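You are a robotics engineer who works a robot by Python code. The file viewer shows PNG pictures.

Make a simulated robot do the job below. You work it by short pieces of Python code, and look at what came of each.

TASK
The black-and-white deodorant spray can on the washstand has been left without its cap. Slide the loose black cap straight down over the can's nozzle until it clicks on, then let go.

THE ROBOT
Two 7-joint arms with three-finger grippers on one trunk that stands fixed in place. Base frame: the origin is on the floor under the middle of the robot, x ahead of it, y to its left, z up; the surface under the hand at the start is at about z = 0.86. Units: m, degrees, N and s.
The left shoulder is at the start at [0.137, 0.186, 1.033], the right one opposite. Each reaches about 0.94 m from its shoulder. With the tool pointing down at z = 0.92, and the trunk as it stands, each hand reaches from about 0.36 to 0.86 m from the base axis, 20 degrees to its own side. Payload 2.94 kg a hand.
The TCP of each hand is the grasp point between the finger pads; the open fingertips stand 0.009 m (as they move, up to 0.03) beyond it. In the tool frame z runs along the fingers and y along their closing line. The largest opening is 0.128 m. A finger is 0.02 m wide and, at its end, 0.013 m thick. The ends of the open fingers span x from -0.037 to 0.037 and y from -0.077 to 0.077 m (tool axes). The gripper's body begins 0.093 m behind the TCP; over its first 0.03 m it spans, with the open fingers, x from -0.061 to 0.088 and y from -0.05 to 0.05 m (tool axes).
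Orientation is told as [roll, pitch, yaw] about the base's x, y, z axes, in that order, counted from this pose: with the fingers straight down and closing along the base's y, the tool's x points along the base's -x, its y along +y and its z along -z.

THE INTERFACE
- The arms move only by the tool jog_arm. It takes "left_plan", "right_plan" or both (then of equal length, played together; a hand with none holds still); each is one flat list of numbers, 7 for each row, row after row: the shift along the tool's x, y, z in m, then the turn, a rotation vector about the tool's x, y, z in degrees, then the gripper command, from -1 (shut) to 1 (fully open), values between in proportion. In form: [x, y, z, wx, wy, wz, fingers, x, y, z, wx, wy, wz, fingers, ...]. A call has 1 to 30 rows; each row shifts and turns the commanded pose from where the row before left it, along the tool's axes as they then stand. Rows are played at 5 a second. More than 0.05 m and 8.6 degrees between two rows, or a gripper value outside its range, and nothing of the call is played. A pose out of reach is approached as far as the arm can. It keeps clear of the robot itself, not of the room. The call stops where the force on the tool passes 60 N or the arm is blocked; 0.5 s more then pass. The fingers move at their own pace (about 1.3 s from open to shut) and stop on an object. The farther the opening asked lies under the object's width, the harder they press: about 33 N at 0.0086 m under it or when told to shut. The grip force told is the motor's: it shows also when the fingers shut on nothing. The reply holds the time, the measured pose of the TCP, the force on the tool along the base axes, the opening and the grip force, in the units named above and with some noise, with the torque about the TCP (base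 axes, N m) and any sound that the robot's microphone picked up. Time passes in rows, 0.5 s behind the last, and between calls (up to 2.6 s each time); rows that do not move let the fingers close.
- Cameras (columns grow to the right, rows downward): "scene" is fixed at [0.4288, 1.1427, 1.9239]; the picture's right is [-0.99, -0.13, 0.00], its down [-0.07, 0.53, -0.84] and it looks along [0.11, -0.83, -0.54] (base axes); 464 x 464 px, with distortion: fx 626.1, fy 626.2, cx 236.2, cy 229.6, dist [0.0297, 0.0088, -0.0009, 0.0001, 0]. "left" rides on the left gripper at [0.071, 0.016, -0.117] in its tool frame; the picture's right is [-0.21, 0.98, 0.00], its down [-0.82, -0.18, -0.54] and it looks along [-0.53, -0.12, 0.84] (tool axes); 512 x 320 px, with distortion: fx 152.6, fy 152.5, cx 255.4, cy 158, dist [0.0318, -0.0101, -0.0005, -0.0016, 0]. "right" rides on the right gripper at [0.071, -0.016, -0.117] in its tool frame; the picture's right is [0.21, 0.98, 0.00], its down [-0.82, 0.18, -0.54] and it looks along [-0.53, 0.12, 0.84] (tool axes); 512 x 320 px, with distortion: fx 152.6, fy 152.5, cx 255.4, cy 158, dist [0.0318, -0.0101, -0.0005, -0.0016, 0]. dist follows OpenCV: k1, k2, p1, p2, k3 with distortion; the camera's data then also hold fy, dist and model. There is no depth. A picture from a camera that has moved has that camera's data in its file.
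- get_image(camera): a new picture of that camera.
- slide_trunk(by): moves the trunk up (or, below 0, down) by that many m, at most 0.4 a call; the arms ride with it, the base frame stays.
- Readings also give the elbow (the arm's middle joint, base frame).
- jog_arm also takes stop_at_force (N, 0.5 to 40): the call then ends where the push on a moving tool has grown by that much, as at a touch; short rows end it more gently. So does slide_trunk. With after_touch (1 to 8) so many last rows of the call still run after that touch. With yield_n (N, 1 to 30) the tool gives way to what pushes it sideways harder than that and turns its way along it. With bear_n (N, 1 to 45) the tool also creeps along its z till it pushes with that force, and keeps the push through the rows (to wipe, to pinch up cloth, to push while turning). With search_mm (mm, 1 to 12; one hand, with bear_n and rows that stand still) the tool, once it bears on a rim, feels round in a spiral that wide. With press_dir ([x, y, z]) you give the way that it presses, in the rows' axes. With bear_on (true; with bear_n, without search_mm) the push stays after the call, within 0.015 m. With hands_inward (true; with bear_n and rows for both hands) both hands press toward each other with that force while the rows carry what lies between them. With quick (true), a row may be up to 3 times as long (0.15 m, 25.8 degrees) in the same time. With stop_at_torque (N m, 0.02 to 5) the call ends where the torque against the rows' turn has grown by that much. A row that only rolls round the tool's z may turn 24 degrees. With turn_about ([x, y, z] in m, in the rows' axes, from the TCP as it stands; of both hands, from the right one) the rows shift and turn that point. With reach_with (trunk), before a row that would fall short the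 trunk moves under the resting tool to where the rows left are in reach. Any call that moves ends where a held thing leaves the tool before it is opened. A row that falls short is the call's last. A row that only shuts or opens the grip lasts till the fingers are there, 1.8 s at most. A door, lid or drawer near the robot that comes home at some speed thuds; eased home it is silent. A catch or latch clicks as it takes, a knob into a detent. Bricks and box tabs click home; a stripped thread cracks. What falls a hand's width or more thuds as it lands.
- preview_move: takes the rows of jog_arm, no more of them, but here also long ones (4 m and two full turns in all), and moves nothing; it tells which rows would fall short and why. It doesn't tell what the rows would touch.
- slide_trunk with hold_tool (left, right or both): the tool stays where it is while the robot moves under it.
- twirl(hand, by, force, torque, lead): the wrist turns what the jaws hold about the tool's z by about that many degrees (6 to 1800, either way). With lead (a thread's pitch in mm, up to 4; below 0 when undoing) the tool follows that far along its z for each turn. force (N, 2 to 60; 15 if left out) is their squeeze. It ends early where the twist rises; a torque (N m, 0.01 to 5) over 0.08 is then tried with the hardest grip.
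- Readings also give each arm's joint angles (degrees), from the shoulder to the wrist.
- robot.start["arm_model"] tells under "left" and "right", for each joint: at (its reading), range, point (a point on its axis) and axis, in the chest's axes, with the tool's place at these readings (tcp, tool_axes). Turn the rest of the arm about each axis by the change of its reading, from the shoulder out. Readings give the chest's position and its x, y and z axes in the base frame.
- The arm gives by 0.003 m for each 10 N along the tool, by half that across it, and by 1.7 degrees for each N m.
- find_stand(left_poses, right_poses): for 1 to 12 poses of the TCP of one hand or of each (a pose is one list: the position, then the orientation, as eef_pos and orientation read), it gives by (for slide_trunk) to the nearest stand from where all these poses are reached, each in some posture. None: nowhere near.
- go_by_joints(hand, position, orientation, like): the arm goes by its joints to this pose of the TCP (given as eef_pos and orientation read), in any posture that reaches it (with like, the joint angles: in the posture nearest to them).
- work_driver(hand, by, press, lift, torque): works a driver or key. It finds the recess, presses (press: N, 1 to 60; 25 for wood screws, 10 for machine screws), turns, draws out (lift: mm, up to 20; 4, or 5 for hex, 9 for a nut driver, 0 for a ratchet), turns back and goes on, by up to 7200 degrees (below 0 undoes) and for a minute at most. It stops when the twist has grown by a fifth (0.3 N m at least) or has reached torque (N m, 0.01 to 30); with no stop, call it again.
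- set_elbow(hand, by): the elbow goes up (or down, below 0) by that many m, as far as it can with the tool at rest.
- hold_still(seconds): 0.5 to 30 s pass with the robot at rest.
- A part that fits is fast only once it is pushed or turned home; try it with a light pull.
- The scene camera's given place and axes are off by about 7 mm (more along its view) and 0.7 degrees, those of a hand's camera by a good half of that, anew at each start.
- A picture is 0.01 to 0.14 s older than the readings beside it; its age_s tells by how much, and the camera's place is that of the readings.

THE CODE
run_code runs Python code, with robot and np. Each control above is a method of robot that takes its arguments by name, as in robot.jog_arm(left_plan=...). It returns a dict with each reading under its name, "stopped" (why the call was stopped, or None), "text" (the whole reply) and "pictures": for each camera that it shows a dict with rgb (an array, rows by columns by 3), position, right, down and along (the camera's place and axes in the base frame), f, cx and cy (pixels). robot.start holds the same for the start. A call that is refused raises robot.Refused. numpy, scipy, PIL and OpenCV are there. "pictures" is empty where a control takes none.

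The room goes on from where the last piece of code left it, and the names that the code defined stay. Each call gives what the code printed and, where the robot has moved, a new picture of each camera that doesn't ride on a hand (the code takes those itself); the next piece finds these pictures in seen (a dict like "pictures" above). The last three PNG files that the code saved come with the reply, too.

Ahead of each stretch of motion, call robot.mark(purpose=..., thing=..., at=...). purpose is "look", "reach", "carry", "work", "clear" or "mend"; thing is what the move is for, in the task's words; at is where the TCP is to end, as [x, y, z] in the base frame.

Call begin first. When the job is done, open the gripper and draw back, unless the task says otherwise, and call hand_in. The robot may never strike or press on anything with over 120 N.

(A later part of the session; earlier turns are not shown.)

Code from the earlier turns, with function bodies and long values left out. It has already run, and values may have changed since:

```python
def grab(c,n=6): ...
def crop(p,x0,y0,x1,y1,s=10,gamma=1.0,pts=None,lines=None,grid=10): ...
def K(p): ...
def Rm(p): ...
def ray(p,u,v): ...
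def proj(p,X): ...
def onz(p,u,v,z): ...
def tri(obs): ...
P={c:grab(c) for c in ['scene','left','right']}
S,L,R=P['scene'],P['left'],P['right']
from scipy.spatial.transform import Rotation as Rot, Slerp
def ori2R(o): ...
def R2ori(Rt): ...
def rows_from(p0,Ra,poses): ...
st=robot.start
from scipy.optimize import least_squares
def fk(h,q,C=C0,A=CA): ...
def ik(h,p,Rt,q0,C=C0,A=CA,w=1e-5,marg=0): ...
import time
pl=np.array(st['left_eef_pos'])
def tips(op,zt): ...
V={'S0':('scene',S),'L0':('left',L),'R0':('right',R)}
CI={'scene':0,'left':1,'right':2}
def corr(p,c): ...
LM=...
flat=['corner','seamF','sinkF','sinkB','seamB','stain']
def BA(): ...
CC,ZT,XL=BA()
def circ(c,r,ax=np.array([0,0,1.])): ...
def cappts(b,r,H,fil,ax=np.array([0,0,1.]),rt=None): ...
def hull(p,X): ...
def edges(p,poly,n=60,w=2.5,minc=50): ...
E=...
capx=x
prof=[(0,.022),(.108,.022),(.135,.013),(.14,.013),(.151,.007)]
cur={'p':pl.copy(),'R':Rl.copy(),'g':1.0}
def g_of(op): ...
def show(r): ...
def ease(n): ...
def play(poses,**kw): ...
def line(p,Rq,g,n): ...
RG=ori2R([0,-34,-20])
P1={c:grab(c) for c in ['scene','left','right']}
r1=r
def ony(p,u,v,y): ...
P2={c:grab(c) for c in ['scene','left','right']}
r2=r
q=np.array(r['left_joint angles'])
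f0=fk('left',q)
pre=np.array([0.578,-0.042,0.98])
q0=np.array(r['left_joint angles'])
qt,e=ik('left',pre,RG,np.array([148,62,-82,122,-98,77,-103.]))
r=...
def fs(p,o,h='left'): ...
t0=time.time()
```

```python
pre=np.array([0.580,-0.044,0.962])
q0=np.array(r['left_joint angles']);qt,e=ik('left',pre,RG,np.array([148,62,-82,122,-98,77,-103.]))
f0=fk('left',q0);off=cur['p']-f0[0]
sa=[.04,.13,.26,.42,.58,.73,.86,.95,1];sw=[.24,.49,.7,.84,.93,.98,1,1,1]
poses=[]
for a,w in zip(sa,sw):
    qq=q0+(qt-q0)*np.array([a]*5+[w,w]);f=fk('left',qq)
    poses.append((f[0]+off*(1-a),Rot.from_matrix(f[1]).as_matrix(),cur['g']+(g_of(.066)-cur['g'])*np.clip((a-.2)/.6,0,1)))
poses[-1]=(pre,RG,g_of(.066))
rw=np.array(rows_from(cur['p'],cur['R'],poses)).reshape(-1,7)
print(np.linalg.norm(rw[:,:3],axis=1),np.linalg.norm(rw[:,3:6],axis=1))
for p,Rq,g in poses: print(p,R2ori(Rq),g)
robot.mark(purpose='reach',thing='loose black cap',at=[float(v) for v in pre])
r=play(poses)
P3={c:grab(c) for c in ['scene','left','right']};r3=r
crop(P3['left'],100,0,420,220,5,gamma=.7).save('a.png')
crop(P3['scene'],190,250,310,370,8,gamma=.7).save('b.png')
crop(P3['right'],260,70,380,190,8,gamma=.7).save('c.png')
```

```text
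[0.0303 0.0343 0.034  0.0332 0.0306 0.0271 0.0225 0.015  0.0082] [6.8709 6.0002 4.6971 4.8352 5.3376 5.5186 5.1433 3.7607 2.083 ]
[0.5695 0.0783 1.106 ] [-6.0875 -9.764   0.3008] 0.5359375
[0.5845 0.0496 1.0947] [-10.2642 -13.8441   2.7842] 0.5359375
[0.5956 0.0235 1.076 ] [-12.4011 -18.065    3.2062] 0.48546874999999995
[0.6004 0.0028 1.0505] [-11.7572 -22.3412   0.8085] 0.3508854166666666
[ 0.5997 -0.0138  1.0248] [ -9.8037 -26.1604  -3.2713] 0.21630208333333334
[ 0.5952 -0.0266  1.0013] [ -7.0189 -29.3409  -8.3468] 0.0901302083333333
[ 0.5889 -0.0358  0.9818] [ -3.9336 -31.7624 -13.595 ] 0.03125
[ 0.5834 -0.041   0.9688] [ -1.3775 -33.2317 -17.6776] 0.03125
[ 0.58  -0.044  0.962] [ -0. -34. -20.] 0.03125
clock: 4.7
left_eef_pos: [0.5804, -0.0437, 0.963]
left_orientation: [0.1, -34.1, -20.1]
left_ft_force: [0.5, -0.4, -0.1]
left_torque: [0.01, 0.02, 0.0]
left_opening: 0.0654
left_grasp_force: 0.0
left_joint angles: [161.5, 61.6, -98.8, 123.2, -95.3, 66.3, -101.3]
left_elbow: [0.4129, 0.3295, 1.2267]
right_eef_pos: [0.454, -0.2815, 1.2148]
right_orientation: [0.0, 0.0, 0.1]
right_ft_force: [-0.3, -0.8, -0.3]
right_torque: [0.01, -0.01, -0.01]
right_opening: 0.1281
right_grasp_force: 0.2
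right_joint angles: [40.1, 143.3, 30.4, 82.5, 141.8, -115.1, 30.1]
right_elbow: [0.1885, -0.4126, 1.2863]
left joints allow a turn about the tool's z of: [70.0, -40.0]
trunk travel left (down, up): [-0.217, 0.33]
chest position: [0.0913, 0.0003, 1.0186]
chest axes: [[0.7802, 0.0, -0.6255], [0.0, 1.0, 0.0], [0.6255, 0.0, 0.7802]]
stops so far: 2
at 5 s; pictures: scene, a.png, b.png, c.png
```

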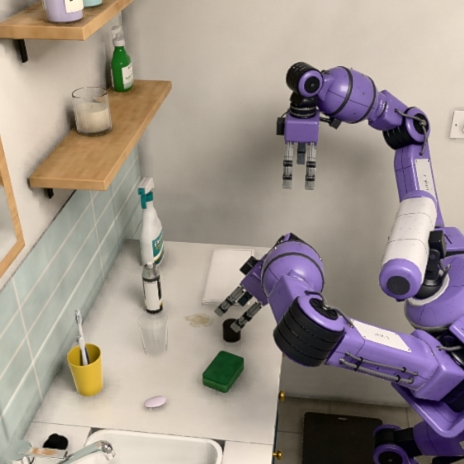

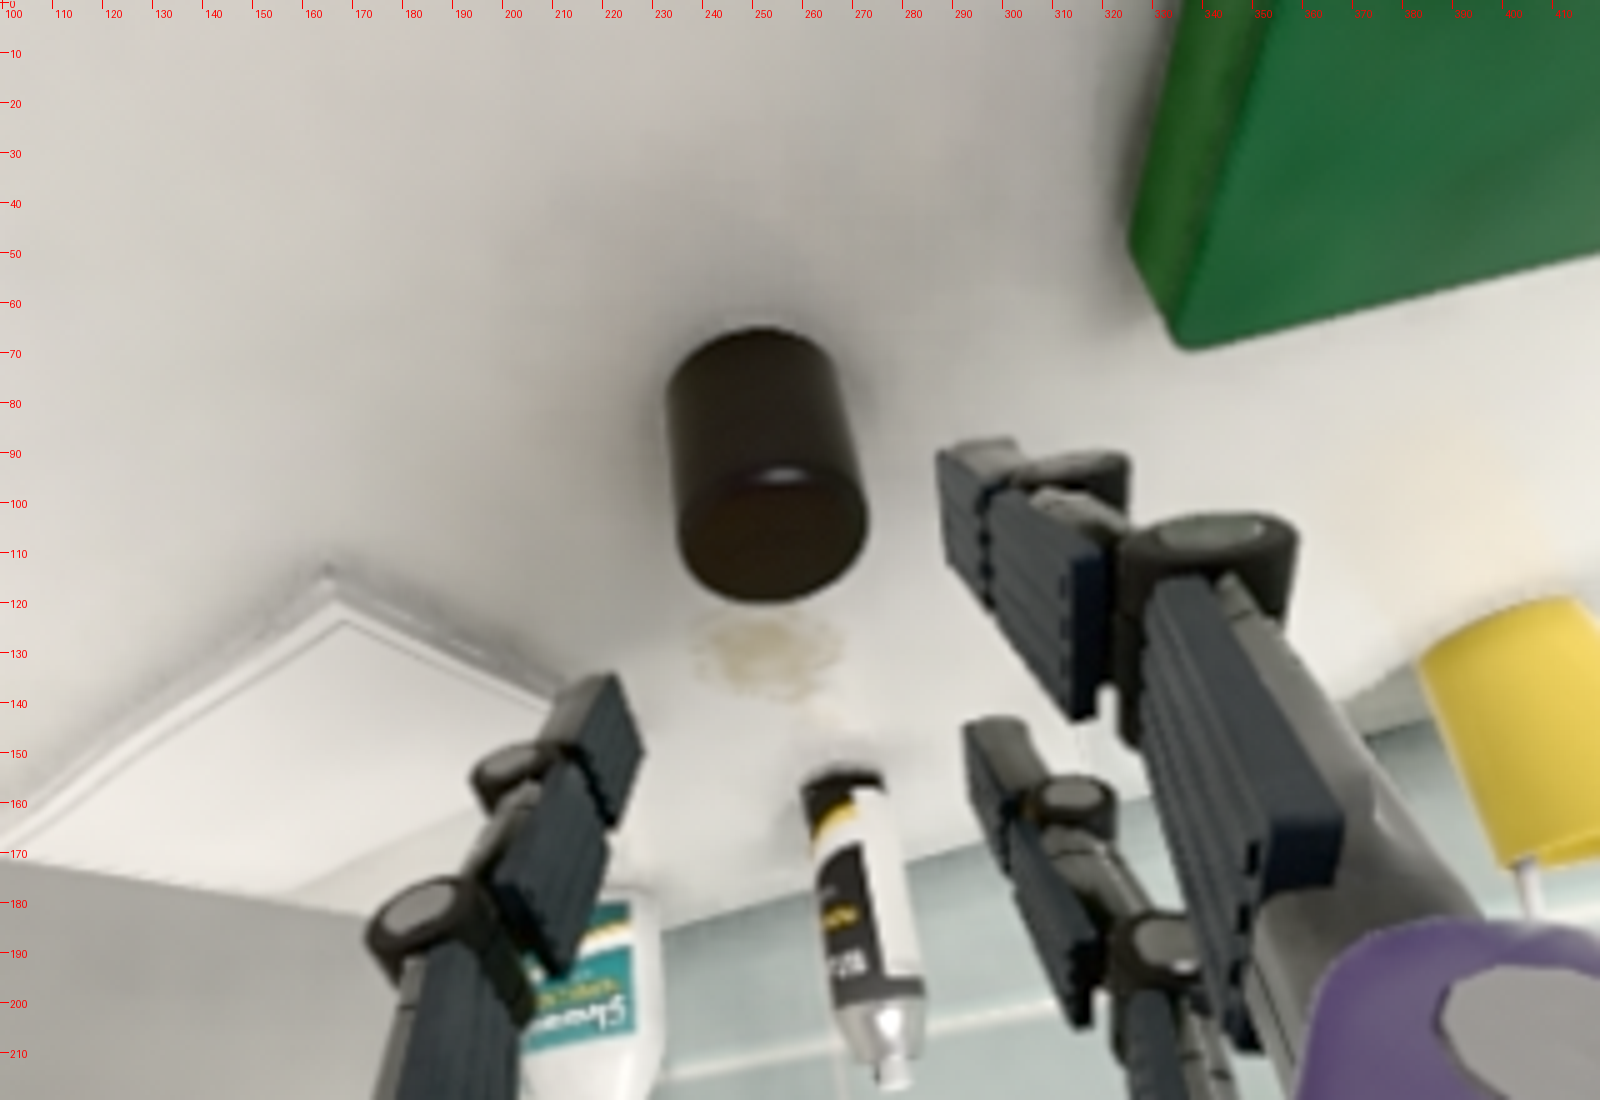

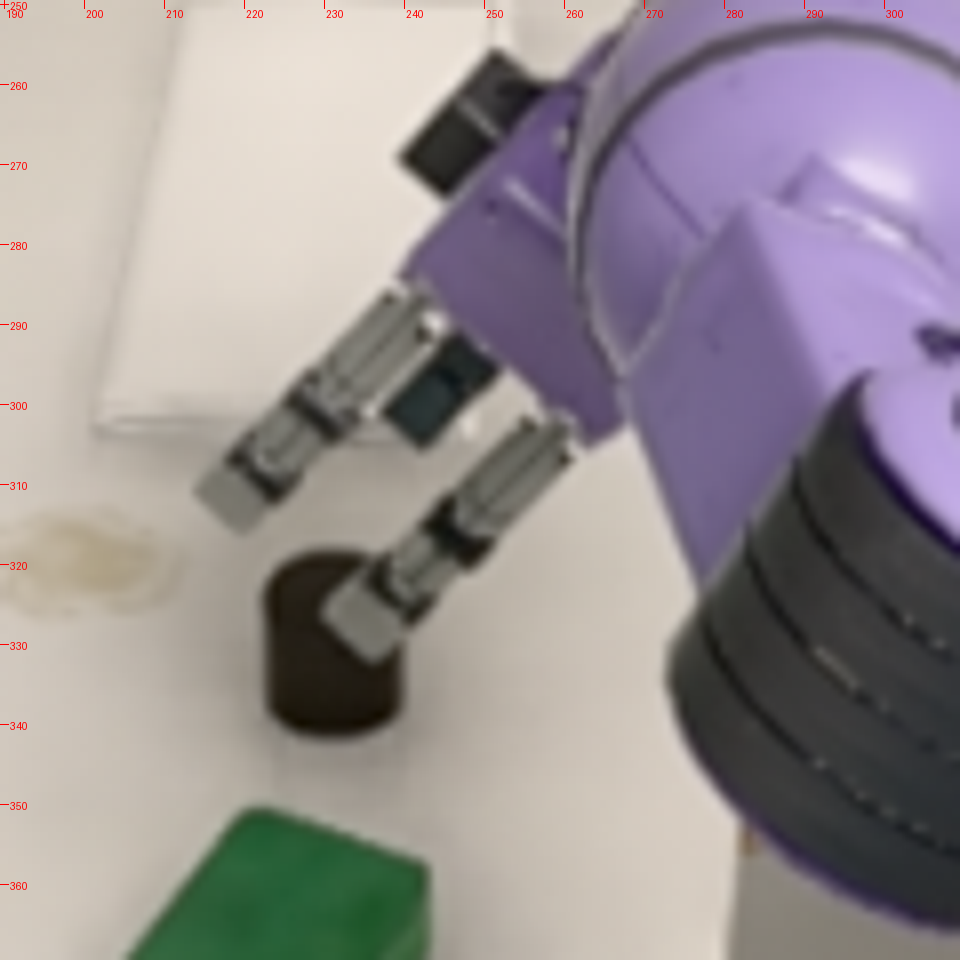

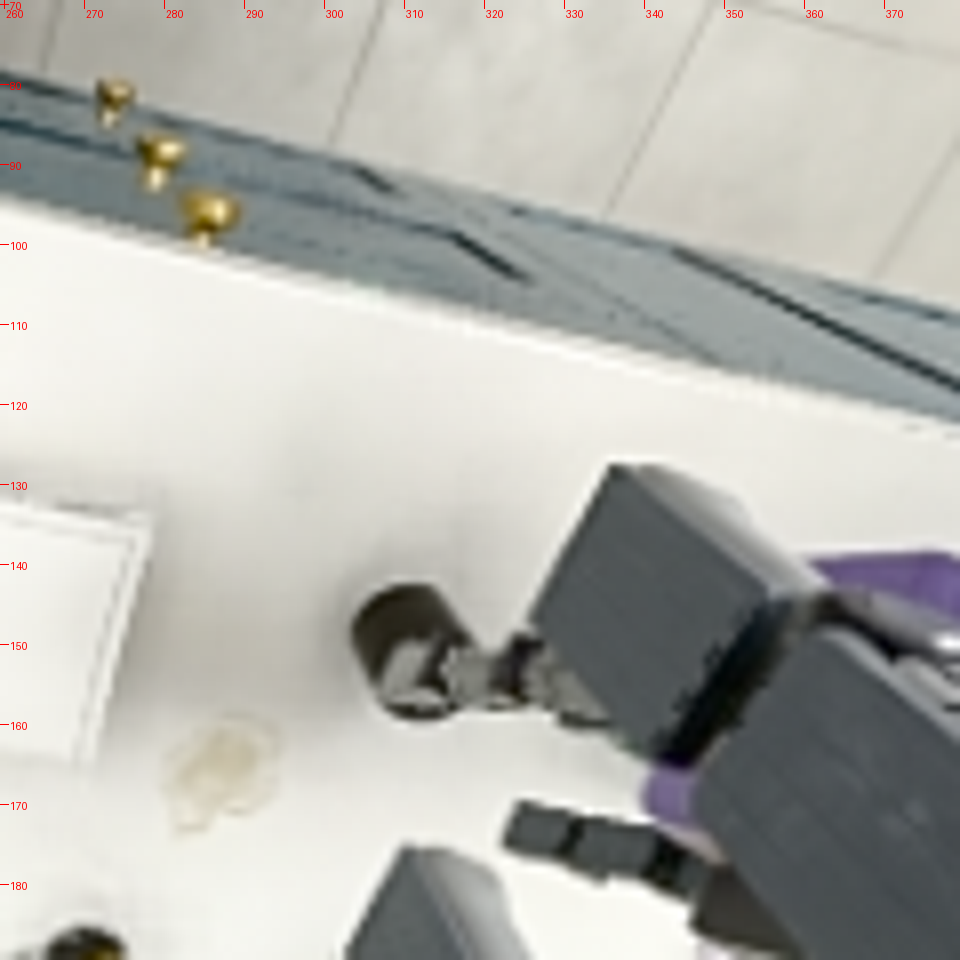

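```python
L3=corr(P3['left'],CC[1])
def toolpose(p):
    # tool pose from the (nominal) hand-camera pose
    Mt=np.array([[-0.2139,0.9769,0.0],[-0.8212,-0.1798,-0.5416],[-0.529,-0.1158,0.8407]])
    Rt=Rot.from_matrix(Rm(p).T@Mt).as_matrix();return p['position']-Rt@CAMT,Rt
for rr,pp in [(st,P),(r1,P1),(r2,P2),(r3,P3)]:
    Rt=ori2R(rr['left_orientation']);print(Rt.T@(pp['left']['position']-rr['left_eef_pos']),(Rm(pp['left'])@Rt).ravel())
print([robot.get_image(camera='left')['pictures']['left']['position'] for i in range(3)])
T=np.array(r3['left_eef_pos'])+tips(.066,.025)@ori2R(r3['left_orientation']).T;uv=proj(L3,T)
crop(L3,210,55,310,170,11,gamma=.7,lines=[uv[0:2],uv[2:4],uv[4:6],hull(L3,cappts(capx[:3],*capx[3:]))[0]]).save('a.png')
crop(L3,245,145,300,225,14,gamma=.9,lines=[proj(L3,circ([.821,-.133,ZT+h],r_)) for h,r_ in prof]).save('b.png')
crop(L3,0,0,512,320,3,grid=20).save('c.png')
```

```text
[ 0.0718  0.0158 -0.1171] [-0.2139  0.9769  0.0003 -0.8212 -0.1796 -0.5416 -0.529  -0.116   0.8407]
[ 0.0716  0.0164 -0.1167] [-0.2141  0.9768  0.0019 -0.8213 -0.179  -0.5416 -0.5288 -0.1175  0.8406]
[ 0.0711  0.0164 -0.118 ] [-0.2155  0.9765  0.0022 -0.8205 -0.1798 -0.5427 -0.5296 -0.1188  0.8399]
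[ 0.0712  0.0154 -0.1192] [-0.2148  0.9767  0.0016 -0.8223 -0.1798 -0.54   -0.5271 -0.1172  0.8417]
[array([0.4675, 0.0138, 1.0218]), array([0.4675, 0.0138, 1.0218]), array([0.4675, 0.0138, 1.0218])]
at 5 s; pictures: a.png, b.png, c.png
```

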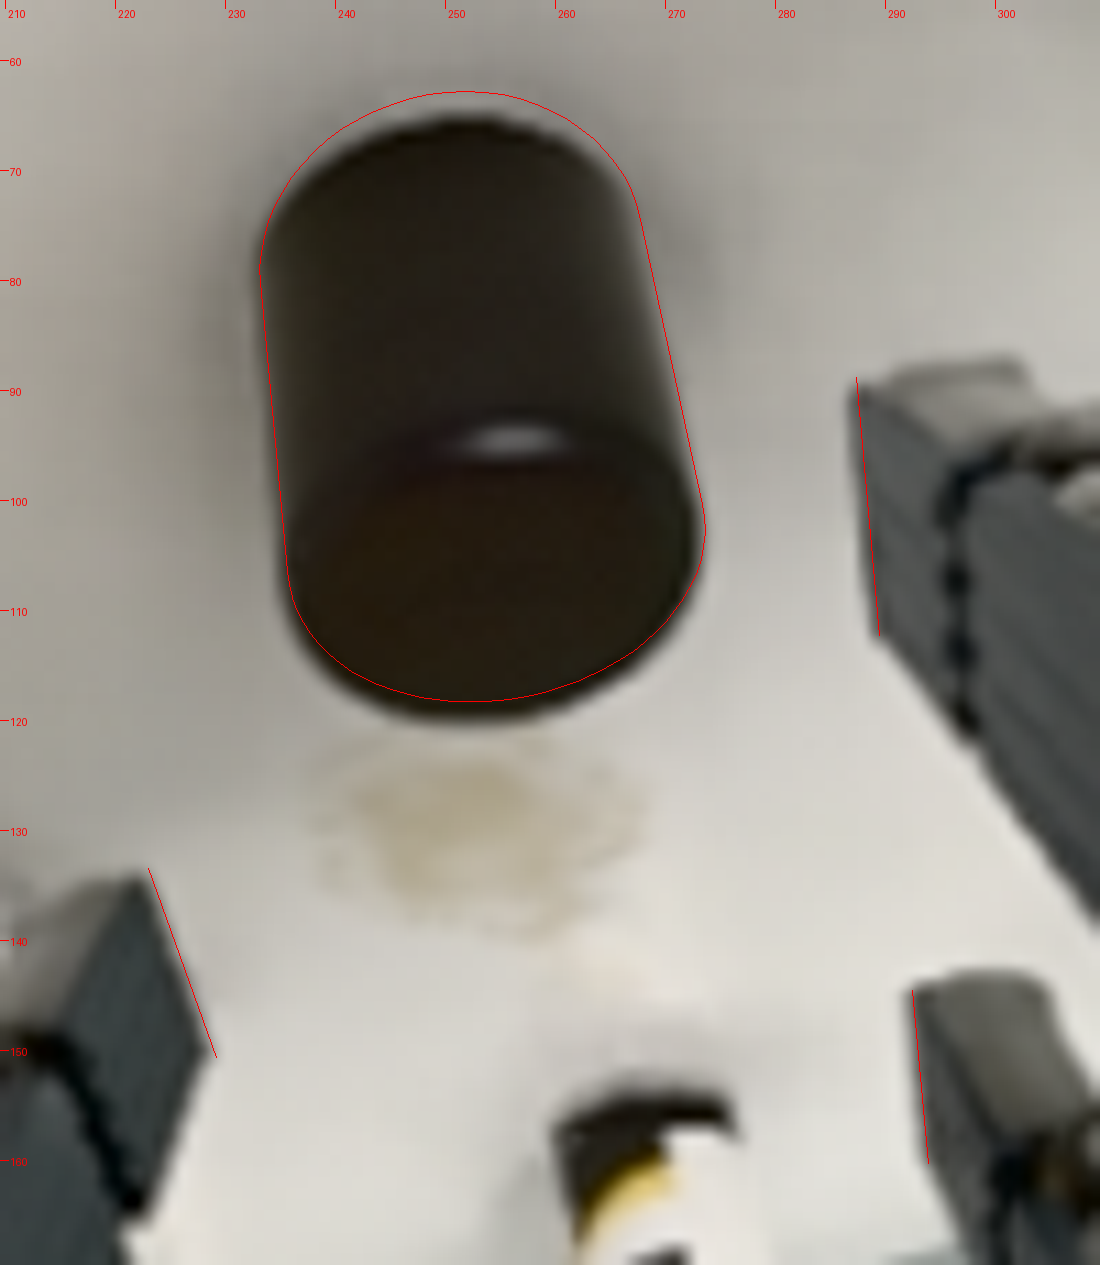

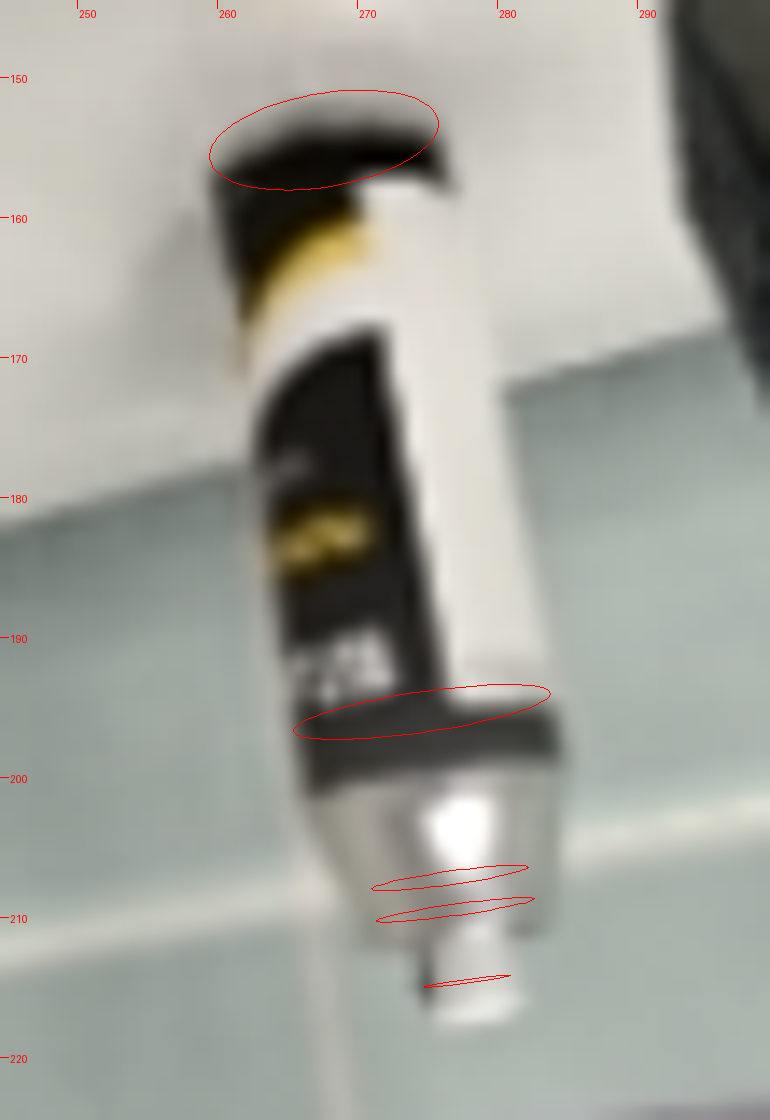

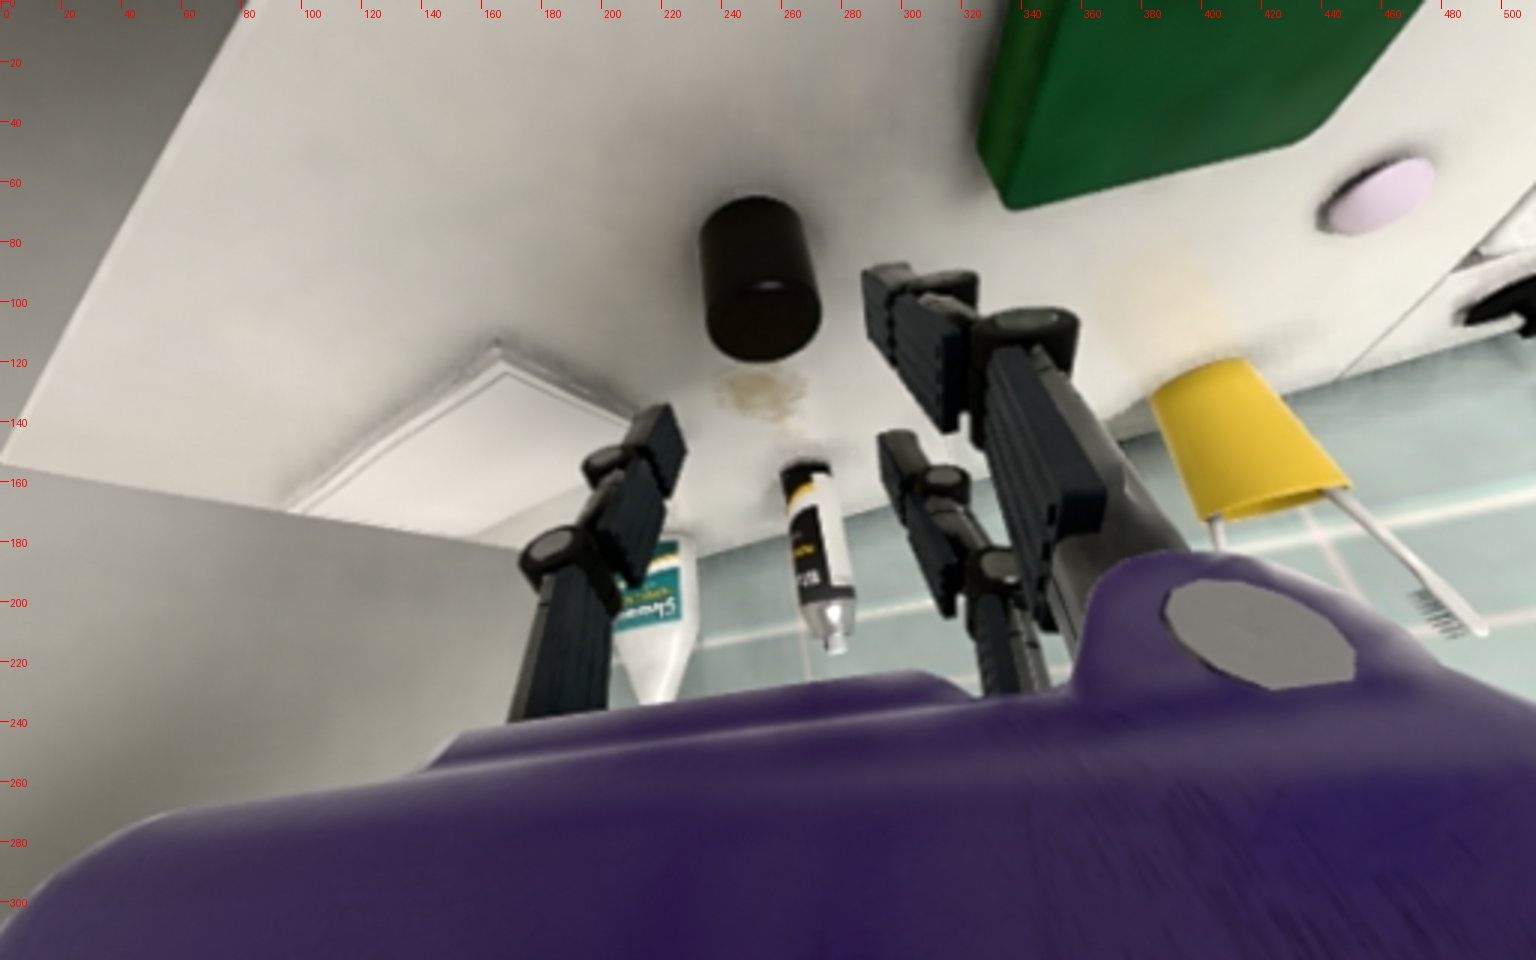

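```python
def toolcam(h,p):
    sg=1 if h=='left' else -1
    q=dict(p);q['position']=np.array([.071,.016*sg,-.1173]);q['right']=np.array([-.2139*sg,.9769,0]);q['down']=np.array([-.8213,-.1798*sg,-.5414]);q['along']=np.array([-.5289,-.1158*sg,.8408]);return q
TL,TR=toolcam('left',L),toolcam('right',R)
V.update({'L1':('left',P1['left']),'L2':('left',P2['left']),'L3':('left',P3['left'])})
LM['corner'].update({'L1':(11.3,112),'L3':(-0.7,153.3)})
LM['sinkF'].update({'L1':(331.2,63),'L2':(335.3,62)})
LM['sinkB'].update({'L3':(482,90.7)})
LM['seamB'].update({'L3':(445,126),'L1':(326.3,190)})
LM['stain'].update({'L3':(252,130)})
LM['soap'].update({'L1':(299,141),'L2':(301.7,141.3),'L3':(459.8,65)})
LM['noz'].update({'L1':(194.6,223.2),'L2':(196.3,224.8),'L3':(278.5,217)})
for k in ['cap','base','k3']: LM.pop(k,None)
tipobs=[('left',0,.128,[(195.6,165.7),(186.1,148.7),(329.8,164.6),(330.4,147.8),(332.9,110.8),(334.2,84.0)]),
('right',0,.128,[(182.7,145),(182.5,124.2),(302.7,188.5),(310.2,175),(325.6,146.8),(336.3,127.0)]),
('left',1,.1047,[(209.5,157.3),(201.3,141),(313.6,160.7),(313.4,144.6),(312.9,110),(312.9,85.4)]),
('left',2,.066,[(228.6,149.9),(222,133.5),(293.3,160.3),(291.9,144.3),(288.8,112),(286.5,89.3)])]
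# fingertip points seen by the other cameras: view, reading, tip index, xy, uv
ext=[('S0',st,'left',0,(-.027,.077),(220.6,317)),('S0',st,'left',0,(.027,.077),(248.3,319.3)),
('S0',st,'right',0,(-.027,.077),(286.5,188)),('S0',st,'right',0,(.027,.077),(309.2,189.2)),('S0',st,'right',0,(0,-.064),(300.2,163.6)),
('S0',r1,'left',1,(-.027,.0653),(221.6,318.6)),('S0',r1,'left',1,(.027,.0653),(247.8,323.8)),
('S0',r3,'left',2,(-.027,.046),(216.6,313.5)),('S0',r3,'left',2,(.027,.046),(232.8,329.4)),('S0',r3,'left',2,(0,-.033),(239.7,303.2)),
('R0',r3,'left',2,(-.027,.033),(323,172.1))]
def fproj(p,X):
    c=(np.atleast_2d(X)-p['position'])@Rm(p).T;x=c[:,0]/c[:,2];y=c[:,1]/c[:,2];k1,k2,p1,p2,_=p['dist'];r2_=x*x+y*y;f=1+k1*r2_+k2*r2_**2
    return np.c_[p['cx']+p['f']*(x*f+2*p1*x*y+p2*(r2_+2*x*x)),p['cy']+p['fy']*(y*f+p1*(r2_+2*y*y)+2*p2*x*y)]
proj=fproj
capE=dict(E)
for v in ['L1','L2','L3']:
    w=corr(V[v][1],CC[1]);pl_=hull(w,cappts(capx[:3],*capx[3:]))[0]+([-.4,2.1] if v=='L3' else [0,0])
    capE[v]=edges(w,pl_,w=2.5,minc=35)
def BA2():
    names=list(LM);vs=[v for v in V if v!='S0'];nv=len(vs)
    X0=np.array([XL[n] for n in names])
    def unpack(x):
        c=x[:18].reshape(3,6);dv=x[26:26+6*nv].reshape(-1,6)
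        W={v:corr(p,c[CI[k]]+(dv[vs.index(v)] if v in vs else 0)) for v,(k,p) in V.items()}
        return c,x[18],np.r_[.009,x[19:21]],x[21:26],dv,x[26+6*nv:].reshape(-1,3),W
    def res(x,show=False):
        c,zt,tz,cp,dv,X,W=unpack(x);r=[]
        r+=list(c[0,:3]/.008)+list(c[0,3:]/.012)+list(c[1:,:3].ravel()/.005)+list(c[1:,3:].ravel()/.008)+[(zt-.86)/.004]
        r+=list(dv[:,:3].ravel()/.0008)+list(dv[:,3:].ravel()/.0015)
        for h,i,op,uv in tipobs:
            e=proj(corr(TL if h=='left' else TR,c[CI[h]]),tips(op,tz[i]))-uv;r+=list(e.ravel()/.5)
            if show:print(h,e.round(1).ravel())
        for v,rr,h,i,xy,u in ext:
            e=proj(W[v],rr[h+'_eef_pos']+ori2R(rr[h+'_orientation'])@np.r_[xy,tz[i]])[0]-u;r+=list(e/.5)
            if show:print(v,e.round(1),end=' ')
        for n,Xi in zip(names,X):
            if show:print('\n',n,Xi,end=' ')
            for v,u in LM[n].items():
                e=proj(W[v],Xi)[0]-u;r+=list(e/(1.5 if (n,v)==('stain','L3') else .5))
                if show:print(v,e.round(1),end=' ')
            if n in flat:r.append((Xi[2]-zt)/.0005)
        cpts=cappts([cp[0],cp[1],zt],*cp[2:])
        for v,Ee in capE.items():
            eq=hull(W[v],cpts)[1];e=(Ee@eq[:,:2].T+eq[:,2]).max(1);r+=list(e/.8)
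            if show:print('\ncap',v,len(e),e.mean().round(2),e.std().round(2),end='')
        return np.array(r)
    s=least_squares(res,np.r_[CC.ravel(),ZT,.018,.025,.6,-.05,.022,.043,.003,np.zeros(6*nv),X0.ravel()],loss='soft_l1',f_scale=1.5,x_scale=.01,max_nfev=25)
    res(s.x,True);c,zt,tz,cp,dv,X,W=unpack(s.x);print('\n',c,zt,tz,cp,'\n',dv)
    print('sd',np.sqrt(np.diag(np.linalg.inv(s.jac.T@s.jac)))[:26])
    return c,zt,tz,cp,dict(zip(names,X)),W
CC,ZT,TZ,CP,XL,W=BA2()
```

```text
left [-0.1  0.3 -0.  -0.1 -0.6  0.4 -0.2 -0.2 -0.3 -0.1  0.2 -0.9]
right [ 0.3 -0.1 -0.2  0.3  0.1  0.1 -0.  -0.1 -0.2  0.1  0.1 -0.2]
left [ 0.   0.6  0.4 -0.2 -0.2  0.2 -0.1 -0.2  0.1  0.1  0.1 -0.5]
left [ 0.1  0.8  0.4  0.1 -0.  -0.1 -0.1  0.2 -0.1  0.4  0.  -0.3]
S0 [0.1 0.2] S0 [0.3 0. ] S0 [0.2 0. ] S0 [-0.1 -0.1] S0 [ 0.  -0.1] S0 [-0.2 -0. ] S0 [-0.2 -0. ] S0 [-0.6  0.6] S0 [-0.1 -0.1] S0 [-0.3  0.2] R0 [0.  0.2] 
 corner [ 0.4722 -0.4675  0.8568] L0 [-0.3  0.1] R0 [ 0.4 -0.4] L1 [-0.1  0.1] L3 [0.2 0. ] 
 seamF [0.4725 0.2699 0.857 ] S0 [0.  0.2] L0 [-0.   0.1] R0 [-0.1 -0.3] 
 sinkF [0.5711 0.2699 0.8567] S0 [ 0.  -0.3] L0 [-0.3  0.1] R0 [ 0.3 -0.6] L1 [-0.1  0.3] L2 [0.6 0. ] 
 sinkB [0.8608 0.2708 0.8566] S0 [0.4 0. ] L0 [0.2 0.1] R0 [-0.2  0.3] L3 [0.2 0.5] 
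 seamB [0.9923 0.2692 0.8569] S0 [-0.  -0.1] L0 [0.1 0.4] L3 [-0.1 -0.3] L1 [ 0.  -0.3] 
 stain [ 0.6909 -0.1041  0.8569] S0 [0.1 0.5] R0 [-0.3  0.2] L3 [-0.8 -0.2] 
 soap [0.7395 0.189  0.8628] S0 [0.1 0.2] L0 [-0.1  0. ] R0 [-0.2 -0.1] L1 [-0.1 -0. ] L2 [ 0.2 -0. ] L3 [0.1 0.2] 
 noz [ 0.8217 -0.1322  1.0104] S0 [ 0.3 -1.1] L0 [0.5 0.2] R0 [0.2 0.4] L1 [ 0.1 -0.1] L2 [-0.2 -0.2] L3 [-0.1 -0.5] 
 k1 [ 0.4728 -0.1593  0.7237] S0 [-0.2 -0. ] R0 [ 0.1 -0.2] 
 k2 [ 0.474  -0.1596  0.5515] S0 [-0. -0.] R0 [ 0. -0.] 
cap S0 60 -0.07 0.14
cap L0 60 -0.07 0.12
cap R0 60 0.05 0.17
cap L1 60 -0.03 0.12
cap L2 60 -0.02 0.12
cap L3 60 0.07 0.18
 [[ 0.0057  0.0097  0.0004  0.0197 -0.0031  0.0112]
 [-0.0032  0.0036  0.008  -0.0078  0.0061  0.0011]
 [ 0.0017  0.0009  0.0025 -0.001   0.002  -0.0067]] 0.856835803076493 [0.009  0.0197 0.0273] [ 0.6009 -0.0498  0.0218  0.0433  0.0021] 
 [[ 0.0001  0.0008 -0.0002 -0.0012 -0.0005 -0.0005]
 [ 0.0001 -0.     -0.0001 -0.     -0.      0.0001]
 [ 0.      0.0001  0.0004 -0.0001 -0.0002 -0.0002]
 [ 0.0002 -0.0001 -0.0006  0.0004  0.0004  0.0005]
 [ 0.0005 -0.0012  0.0008  0.0009  0.001   0.0009]]
sd [0.0028 0.0031 0.0031 0.0021 0.0019 0.0019 0.0003 0.0005 0.0003 0.0028
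 0.0019 0.0014 0.0005 0.0005 0.0004 0.0029 0.0027 0.0022 0.001  0.0005
 0.0006 0.0006 0.0006 0.0001 0.0017 0.0028]
at 5 s; pictures: none, as the robot has not moved
```

```python
U=np.array([np.cos(np.radians(20)),-np.sin(np.radians(20)),0]);UP=np.array([0,0,1.])
G=np.array([CP[0],CP[1],ZT])+0.0032*U+0.0227*UP-0.0295*RG[:,2]-0.0015*RG[:,1]
print(G)
robot.mark(purpose='reach',thing='loose black cap',at=[float(v) for v in G])
r=play(line(G,RG,g_of(.056),8))
def snap():
    return {c:grab(c) for c in ['scene','left','right']}
P4=snap();r4=r
L4=corr(P4['left'],CC[1]);TLc=corr(TL,CC[1])
uv=proj(TLc,tips(.056,.0285))
capT=(cappts([CP[0],CP[1],ZT],*CP[2:])-G)@RG
crop(L4,200,70,320,190,9,gamma=.7,lines=[uv[0:2],uv[2:4],uv[4:6],hull(TLc,capT)[0]]).save('a.png')
crop(P4['scene'],200,295,270,365,12,gamma=.7).save('b.png')
crop(P4['right'],280,120,350,190,12,gamma=.7).save('c.png')
```

```text
[ 0.5878 -0.0467  0.904 ]
clock: 6.8
left_eef_pos: [0.5859, -0.0473, 0.9052]
left_orientation: [0.0, -34.0, -20.0]
left_ft_force: [0.3, 0.5, 0.1]
left_torque: [0.02, -0.02, -0.02]
left_opening: 0.0576
left_grasp_force: 0.0
left_joint angles: [160.8, 58.3, -107.5, 124.8, -103.4, 59.4, -94.2]
left_elbow: [0.4223, 0.3135, 1.22]
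right_eef_pos: [0.4539, -0.2814, 1.2148]
right_orientation: [0.0, 0.0, 0.1]
right_ft_force: [-1.3, 0.2, 0.2]
right_torque: [-0.01, 0.01, 0.01]
right_opening: 0.1281
right_grasp_force: 0.1
right_joint angles: [40.1, 143.3, 30.3, 82.6, 141.8, -115.1, 30.2]
right_elbow: [0.1905, -0.412, 1.2878]
left joints allow a turn about the tool's z of: [80.0, 0.0]
trunk travel left (down, up): [-0.217, 0.33]
chest position: [0.0918, 0.0003, 1.0174]
chest axes: [[0.7807, -0.0001, -0.625], [0.0, 1.0, -0.0001], [0.625, 0.0001, 0.7807]]
stops so far: 2
at 7 s; pictures: scene, a.png, b.png, c.png
```

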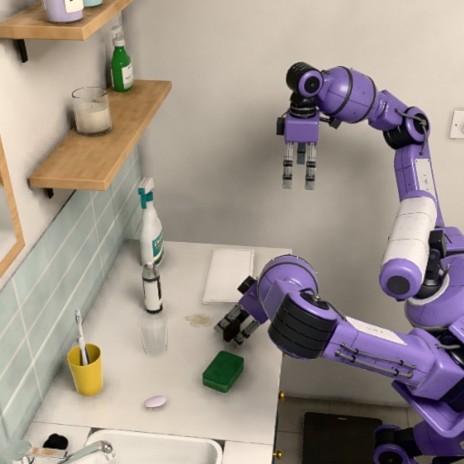

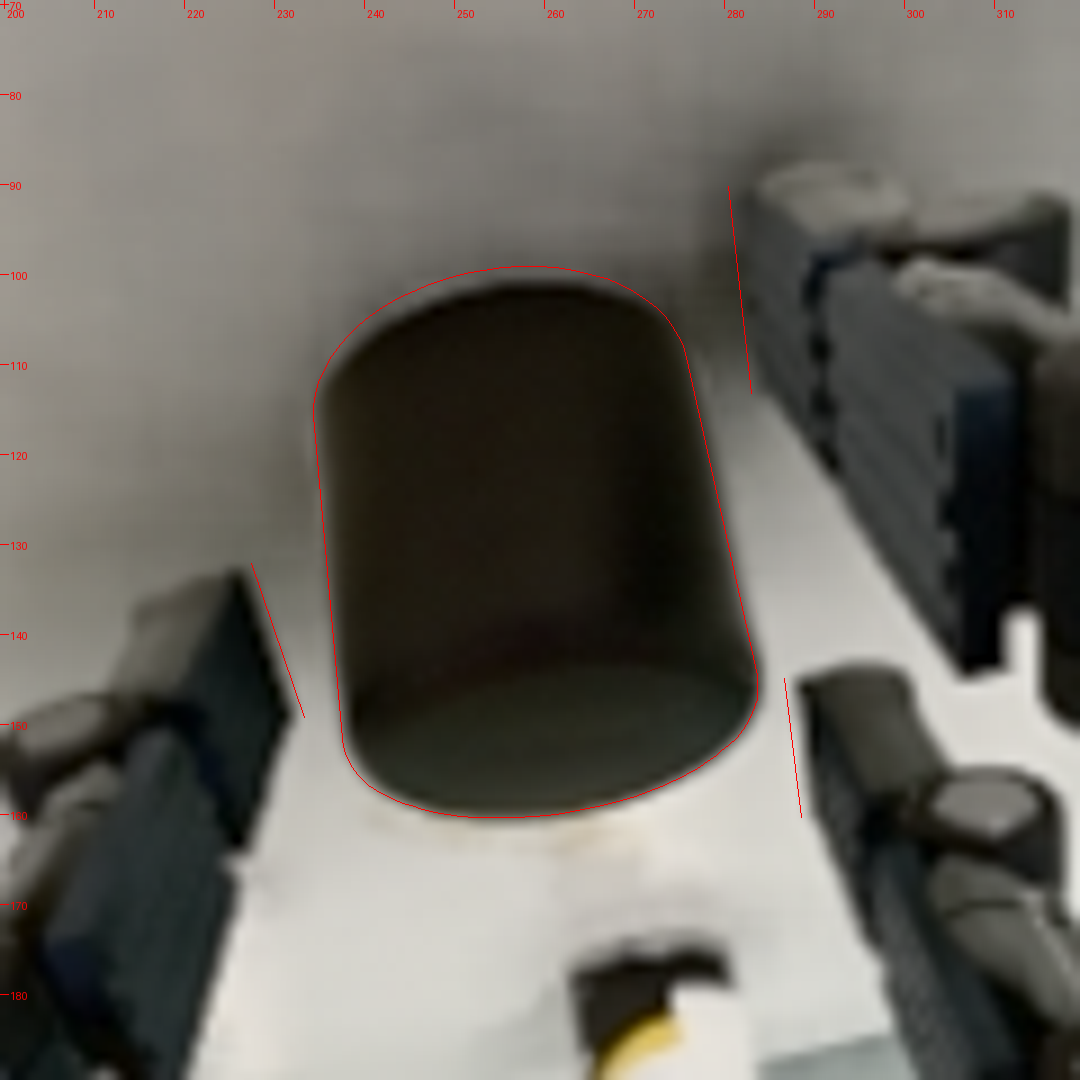

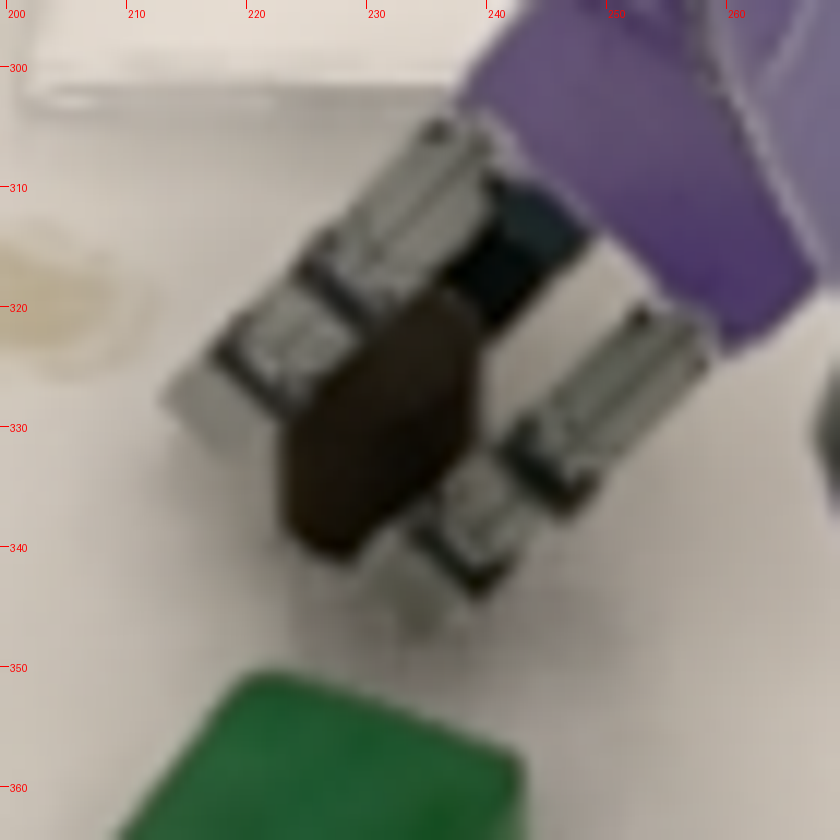

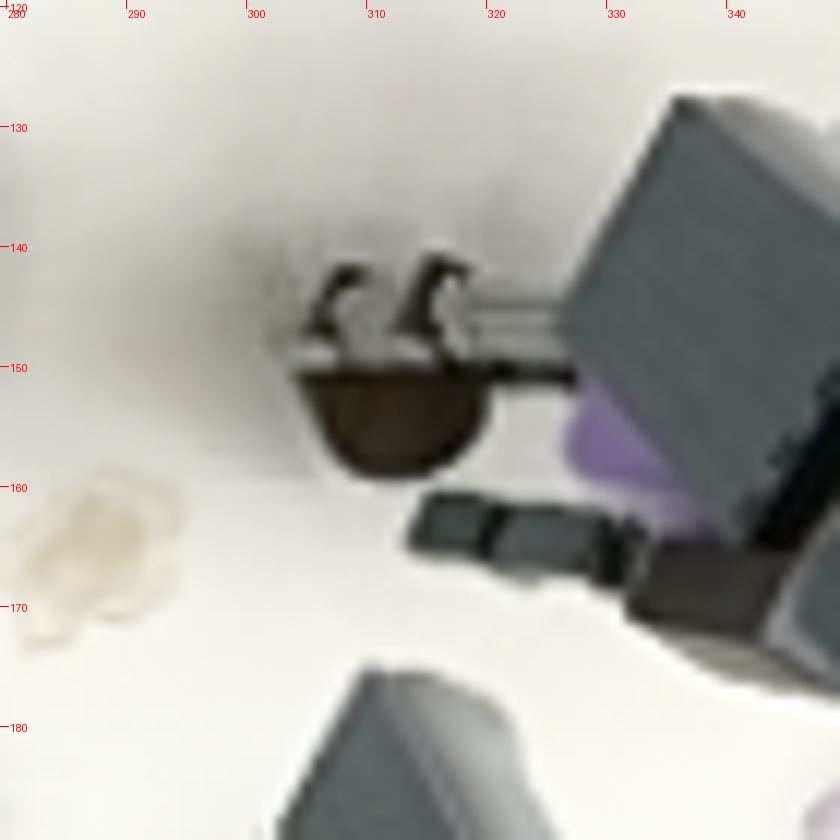

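```python
V['L4']=('left',P4['left'])
w=dict(TLc);w['rgb']=P4['left']['rgb']
capE['L4']=edges(w,hull(TLc,capT)[0]+[0,.9],w=2.8,minc=25)
tipobs.append(('left',2,.0585,[(232.3,149.2),(226.3,132.4),(289.8,160.2),(288.2,144.6),(284.2,112.6),(281.9,90.2)]))
CC,ZT,TZ,CP,XL,W=BA2()
TLc=corr(TL,CC[1])
def tool_from_cam(w):
    Rt=Rot.from_matrix(Rm(w).T@Rm(TLc)).as_matrix();return w['position']-Rt@TLc['position'],Rt
for v in ['L3','L4']:
    tp,tR=tool_from_cam(W[v]);print(tp,R2ori(tR), tool_from_cam(corr(V[v][1],CC[1]))[0])
G2=np.array([CP[0],CP[1],ZT])+0.0032*U+0.0227*UP-0.0295*RG[:,2]-0.0015*RG[:,1]
print(G2,G2-tp,(G2-tp)@U)
```

```text
left [-0.1  0.3  0.  -0.1 -0.6  0.4 -0.2 -0.2 -0.3 -0.1  0.2 -0.9]
right [ 0.3 -0.1 -0.2  0.3  0.1  0.  -0.  -0.1 -0.2  0.1  0.1 -0.2]
left [ 0.1  0.6  0.4 -0.2 -0.2  0.2 -0.1 -0.2  0.2  0.1  0.1 -0.5]
left [ 0.2  0.5  0.5 -0.2 -0.1 -0.4 -0.2 -0.  -0.2  0.2 -0.1 -0.4]
left [-0.1  0.5 -0.1  0.2 -0.   0.3 -0.2  0.4  0.3  0.5  0.1 -0.2]
S0 [0.1 0.3] S0 [0.3 0. ] S0 [0.2 0. ] S0 [-0.  -0.1] S0 [ 0.  -0.2] S0 [-0.2  0. ] S0 [-0.2 -0. ] S0 [-0.6  0.8] S0 [-0.2  0.1] S0 [-0.4  0.4] R0 [-0.1  0.1] 
 corner [ 0.4722 -0.4673  0.8573] L0 [-0.3  0.1] R0 [ 0.4 -0.4] L1 [-0.1  0.1] L3 [0.2 0. ] 
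 seamF [0.4728 0.2697 0.8574] S0 [0.1 0.1] L0 [-0.   0.1] R0 [-0.  -0.2] 
 sinkF [0.5713 0.2697 0.8572] S0 [ 0.  -0.4] L0 [-0.3  0.1] R0 [ 0.4 -0.5] L1 [-0.1  0.3] L2 [0.7 0. ] 
 sinkB [0.8608 0.2705 0.8571] S0 [ 0.4 -0. ] L0 [0.2 0.1] R0 [-0.2  0.3] L3 [0.2 0.5] 
 seamB [0.9922 0.2689 0.8574] S0 [-0.  -0.1] L0 [0.1 0.4] L3 [-0.1 -0.3] L1 [ 0.  -0.4] 
 stain [ 0.691  -0.1041  0.8575] S0 [0.1 0.4] R0 [-0.3  0.3] L3 [-0.8 -0.1] 
 soap [0.7396 0.1888 0.8631] S0 [0.1 0.2] L0 [-0.1 -0. ] R0 [-0.2 -0.1] L1 [-0.1 -0. ] L2 [ 0.2 -0. ] L3 [0.1 0.2] 
 noz [ 0.8216 -0.1323  1.0109] S0 [ 0.3 -1.1] L0 [0.5 0.2] R0 [0.2 0.5] L1 [ 0.  -0.1] L2 [-0.2 -0.2] L3 [-0.1 -0.5] 
 k1 [ 0.4731 -0.1594  0.7241] S0 [-0.2 -0. ] R0 [ 0.1 -0.2] 
 k2 [ 0.4745 -0.1597  0.552 ] S0 [-0. -0.] R0 [ 0. -0.] 
cap S0 60 -0.08 0.12
cap L0 60 -0.09 0.13
cap R0 60 0.03 0.18
cap L1 60 -0.04 0.13
cap L2 60 -0.04 0.13
cap L3 60 0.06 0.18
cap L4 58 0.04 0.24
 [[ 0.0061  0.0105  0.0013  0.0203 -0.0034  0.0119]
 [-0.0032  0.0035  0.008  -0.0087  0.0057  0.0012]
 [ 0.0017  0.0008  0.0025 -0.0015  0.002  -0.0066]] 0.8573783627590323 [0.009  0.0197 0.0279] [ 0.601  -0.05    0.0219  0.0432  0.0027] 
 [[ 0.0001  0.0008 -0.0002 -0.0012 -0.0005 -0.0005]
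 [-0.     -0.     -0.0001 -0.     -0.0001  0.0001]
 [ 0.      0.0002  0.0003 -0.0001 -0.0002 -0.0002]
 [ 0.0002 -0.0001 -0.0006  0.0004  0.0003  0.0005]
 [ 0.0005 -0.0009  0.0008  0.0009  0.0012  0.0009]
 [ 0.0002 -0.0009  0.0001  0.0004  0.0001 -0.    ]]
sd [0.0027 0.003  0.003  0.002  0.0019 0.0018 0.0003 0.0005 0.0003 0.0027
 0.0018 0.0013 0.0005 0.0005 0.0004 0.0029 0.0027 0.0022 0.0008 0.0005
 0.0005 0.0006 0.0005 0.0001 0.0008 0.0015]
[ 0.5795 -0.0434  0.9631] [  0.1603 -33.9549 -20.1624] [ 0.5789 -0.044   0.9642]
[ 0.5862 -0.0465  0.9045] [  0.0707 -33.972  -19.9834] [ 0.5863 -0.047   0.9053]
[ 0.588  -0.0468  0.9045] [ 0.0018 -0.0003  0.0001] 0.001785826024060389
at 7 s; pictures: none, as the robot has not moved
```

```python
Gc=cur['p']+0.0016*U
robot.mark(purpose='reach',thing='loose black cap',at=[float(v) for v in G2])
r=play([(Gc,RG,g_of(o)) for o in [.052,.047,.043,.039,.035,.030,.030]])
P5=snap();r5=r
capT=(cappts([CP[0],CP[1],ZT],*CP[2:])-G2)@RG
uv=proj(TLc,tips(r['left_opening'],.0298))
crop(P5['left'],200,70,320,190,9,gamma=.7,lines=[uv[0:2],uv[2:4],uv[4:6],hull(TLc,capT)[0]]).save('a.png')
crop(P5['scene'],200,295,270,365,12,gamma=.7).save('b.png')
crop(P5['right'],280,120,350,190,12,gamma=.7).save('c.png')
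```

```text
clock: 8.7
left_eef_pos: [0.5881, -0.0478, 0.9053]
left_orientation: [0.0, -34.0, -20.0]
left_ft_force: [-1.0, -0.2, -0.2]
left_mean force: [-0.13, -0.04, 0.1]
left_torque: [0.0, 0.01, 0.02]
left_opening: 0.0443
left_grasp_force: 31.7
left_joint angles: [160.7, 58.2, -107.4, 124.4, -103.2, 59.4, -94.5]
left_elbow: [0.4254, 0.3118, 1.2197]
right_eef_pos: [0.454, -0.2815, 1.2148]
right_orientation: [0.0, 0.0, 0.1]
right_ft_force: [-0.1, -0.3, -0.8]
right_mean force: [0.04, -0.08, 0.08]
right_torque: [-0.01, 0.0, -0.01]
right_opening: 0.1281
right_grasp_force: 0.1
right_joint angles: [40.1, 143.3, 30.3, 82.6, 141.8, -115.1, 30.2]
right_elbow: [0.1905, -0.412, 1.2878]
left joints allow a turn about the tool's z of: [80.0, 0.0]
trunk travel left (down, up): [-0.217, 0.33]
chest position: [0.0919, 0.0002, 1.0174]
chest axes: [[0.7806, 0.0, -0.625], [0.0, 1.0, 0.0], [0.625, 0.0, 0.7806]]
stops so far: 2
at 9 s; pictures: scene, a.png, b.png, c.png
```

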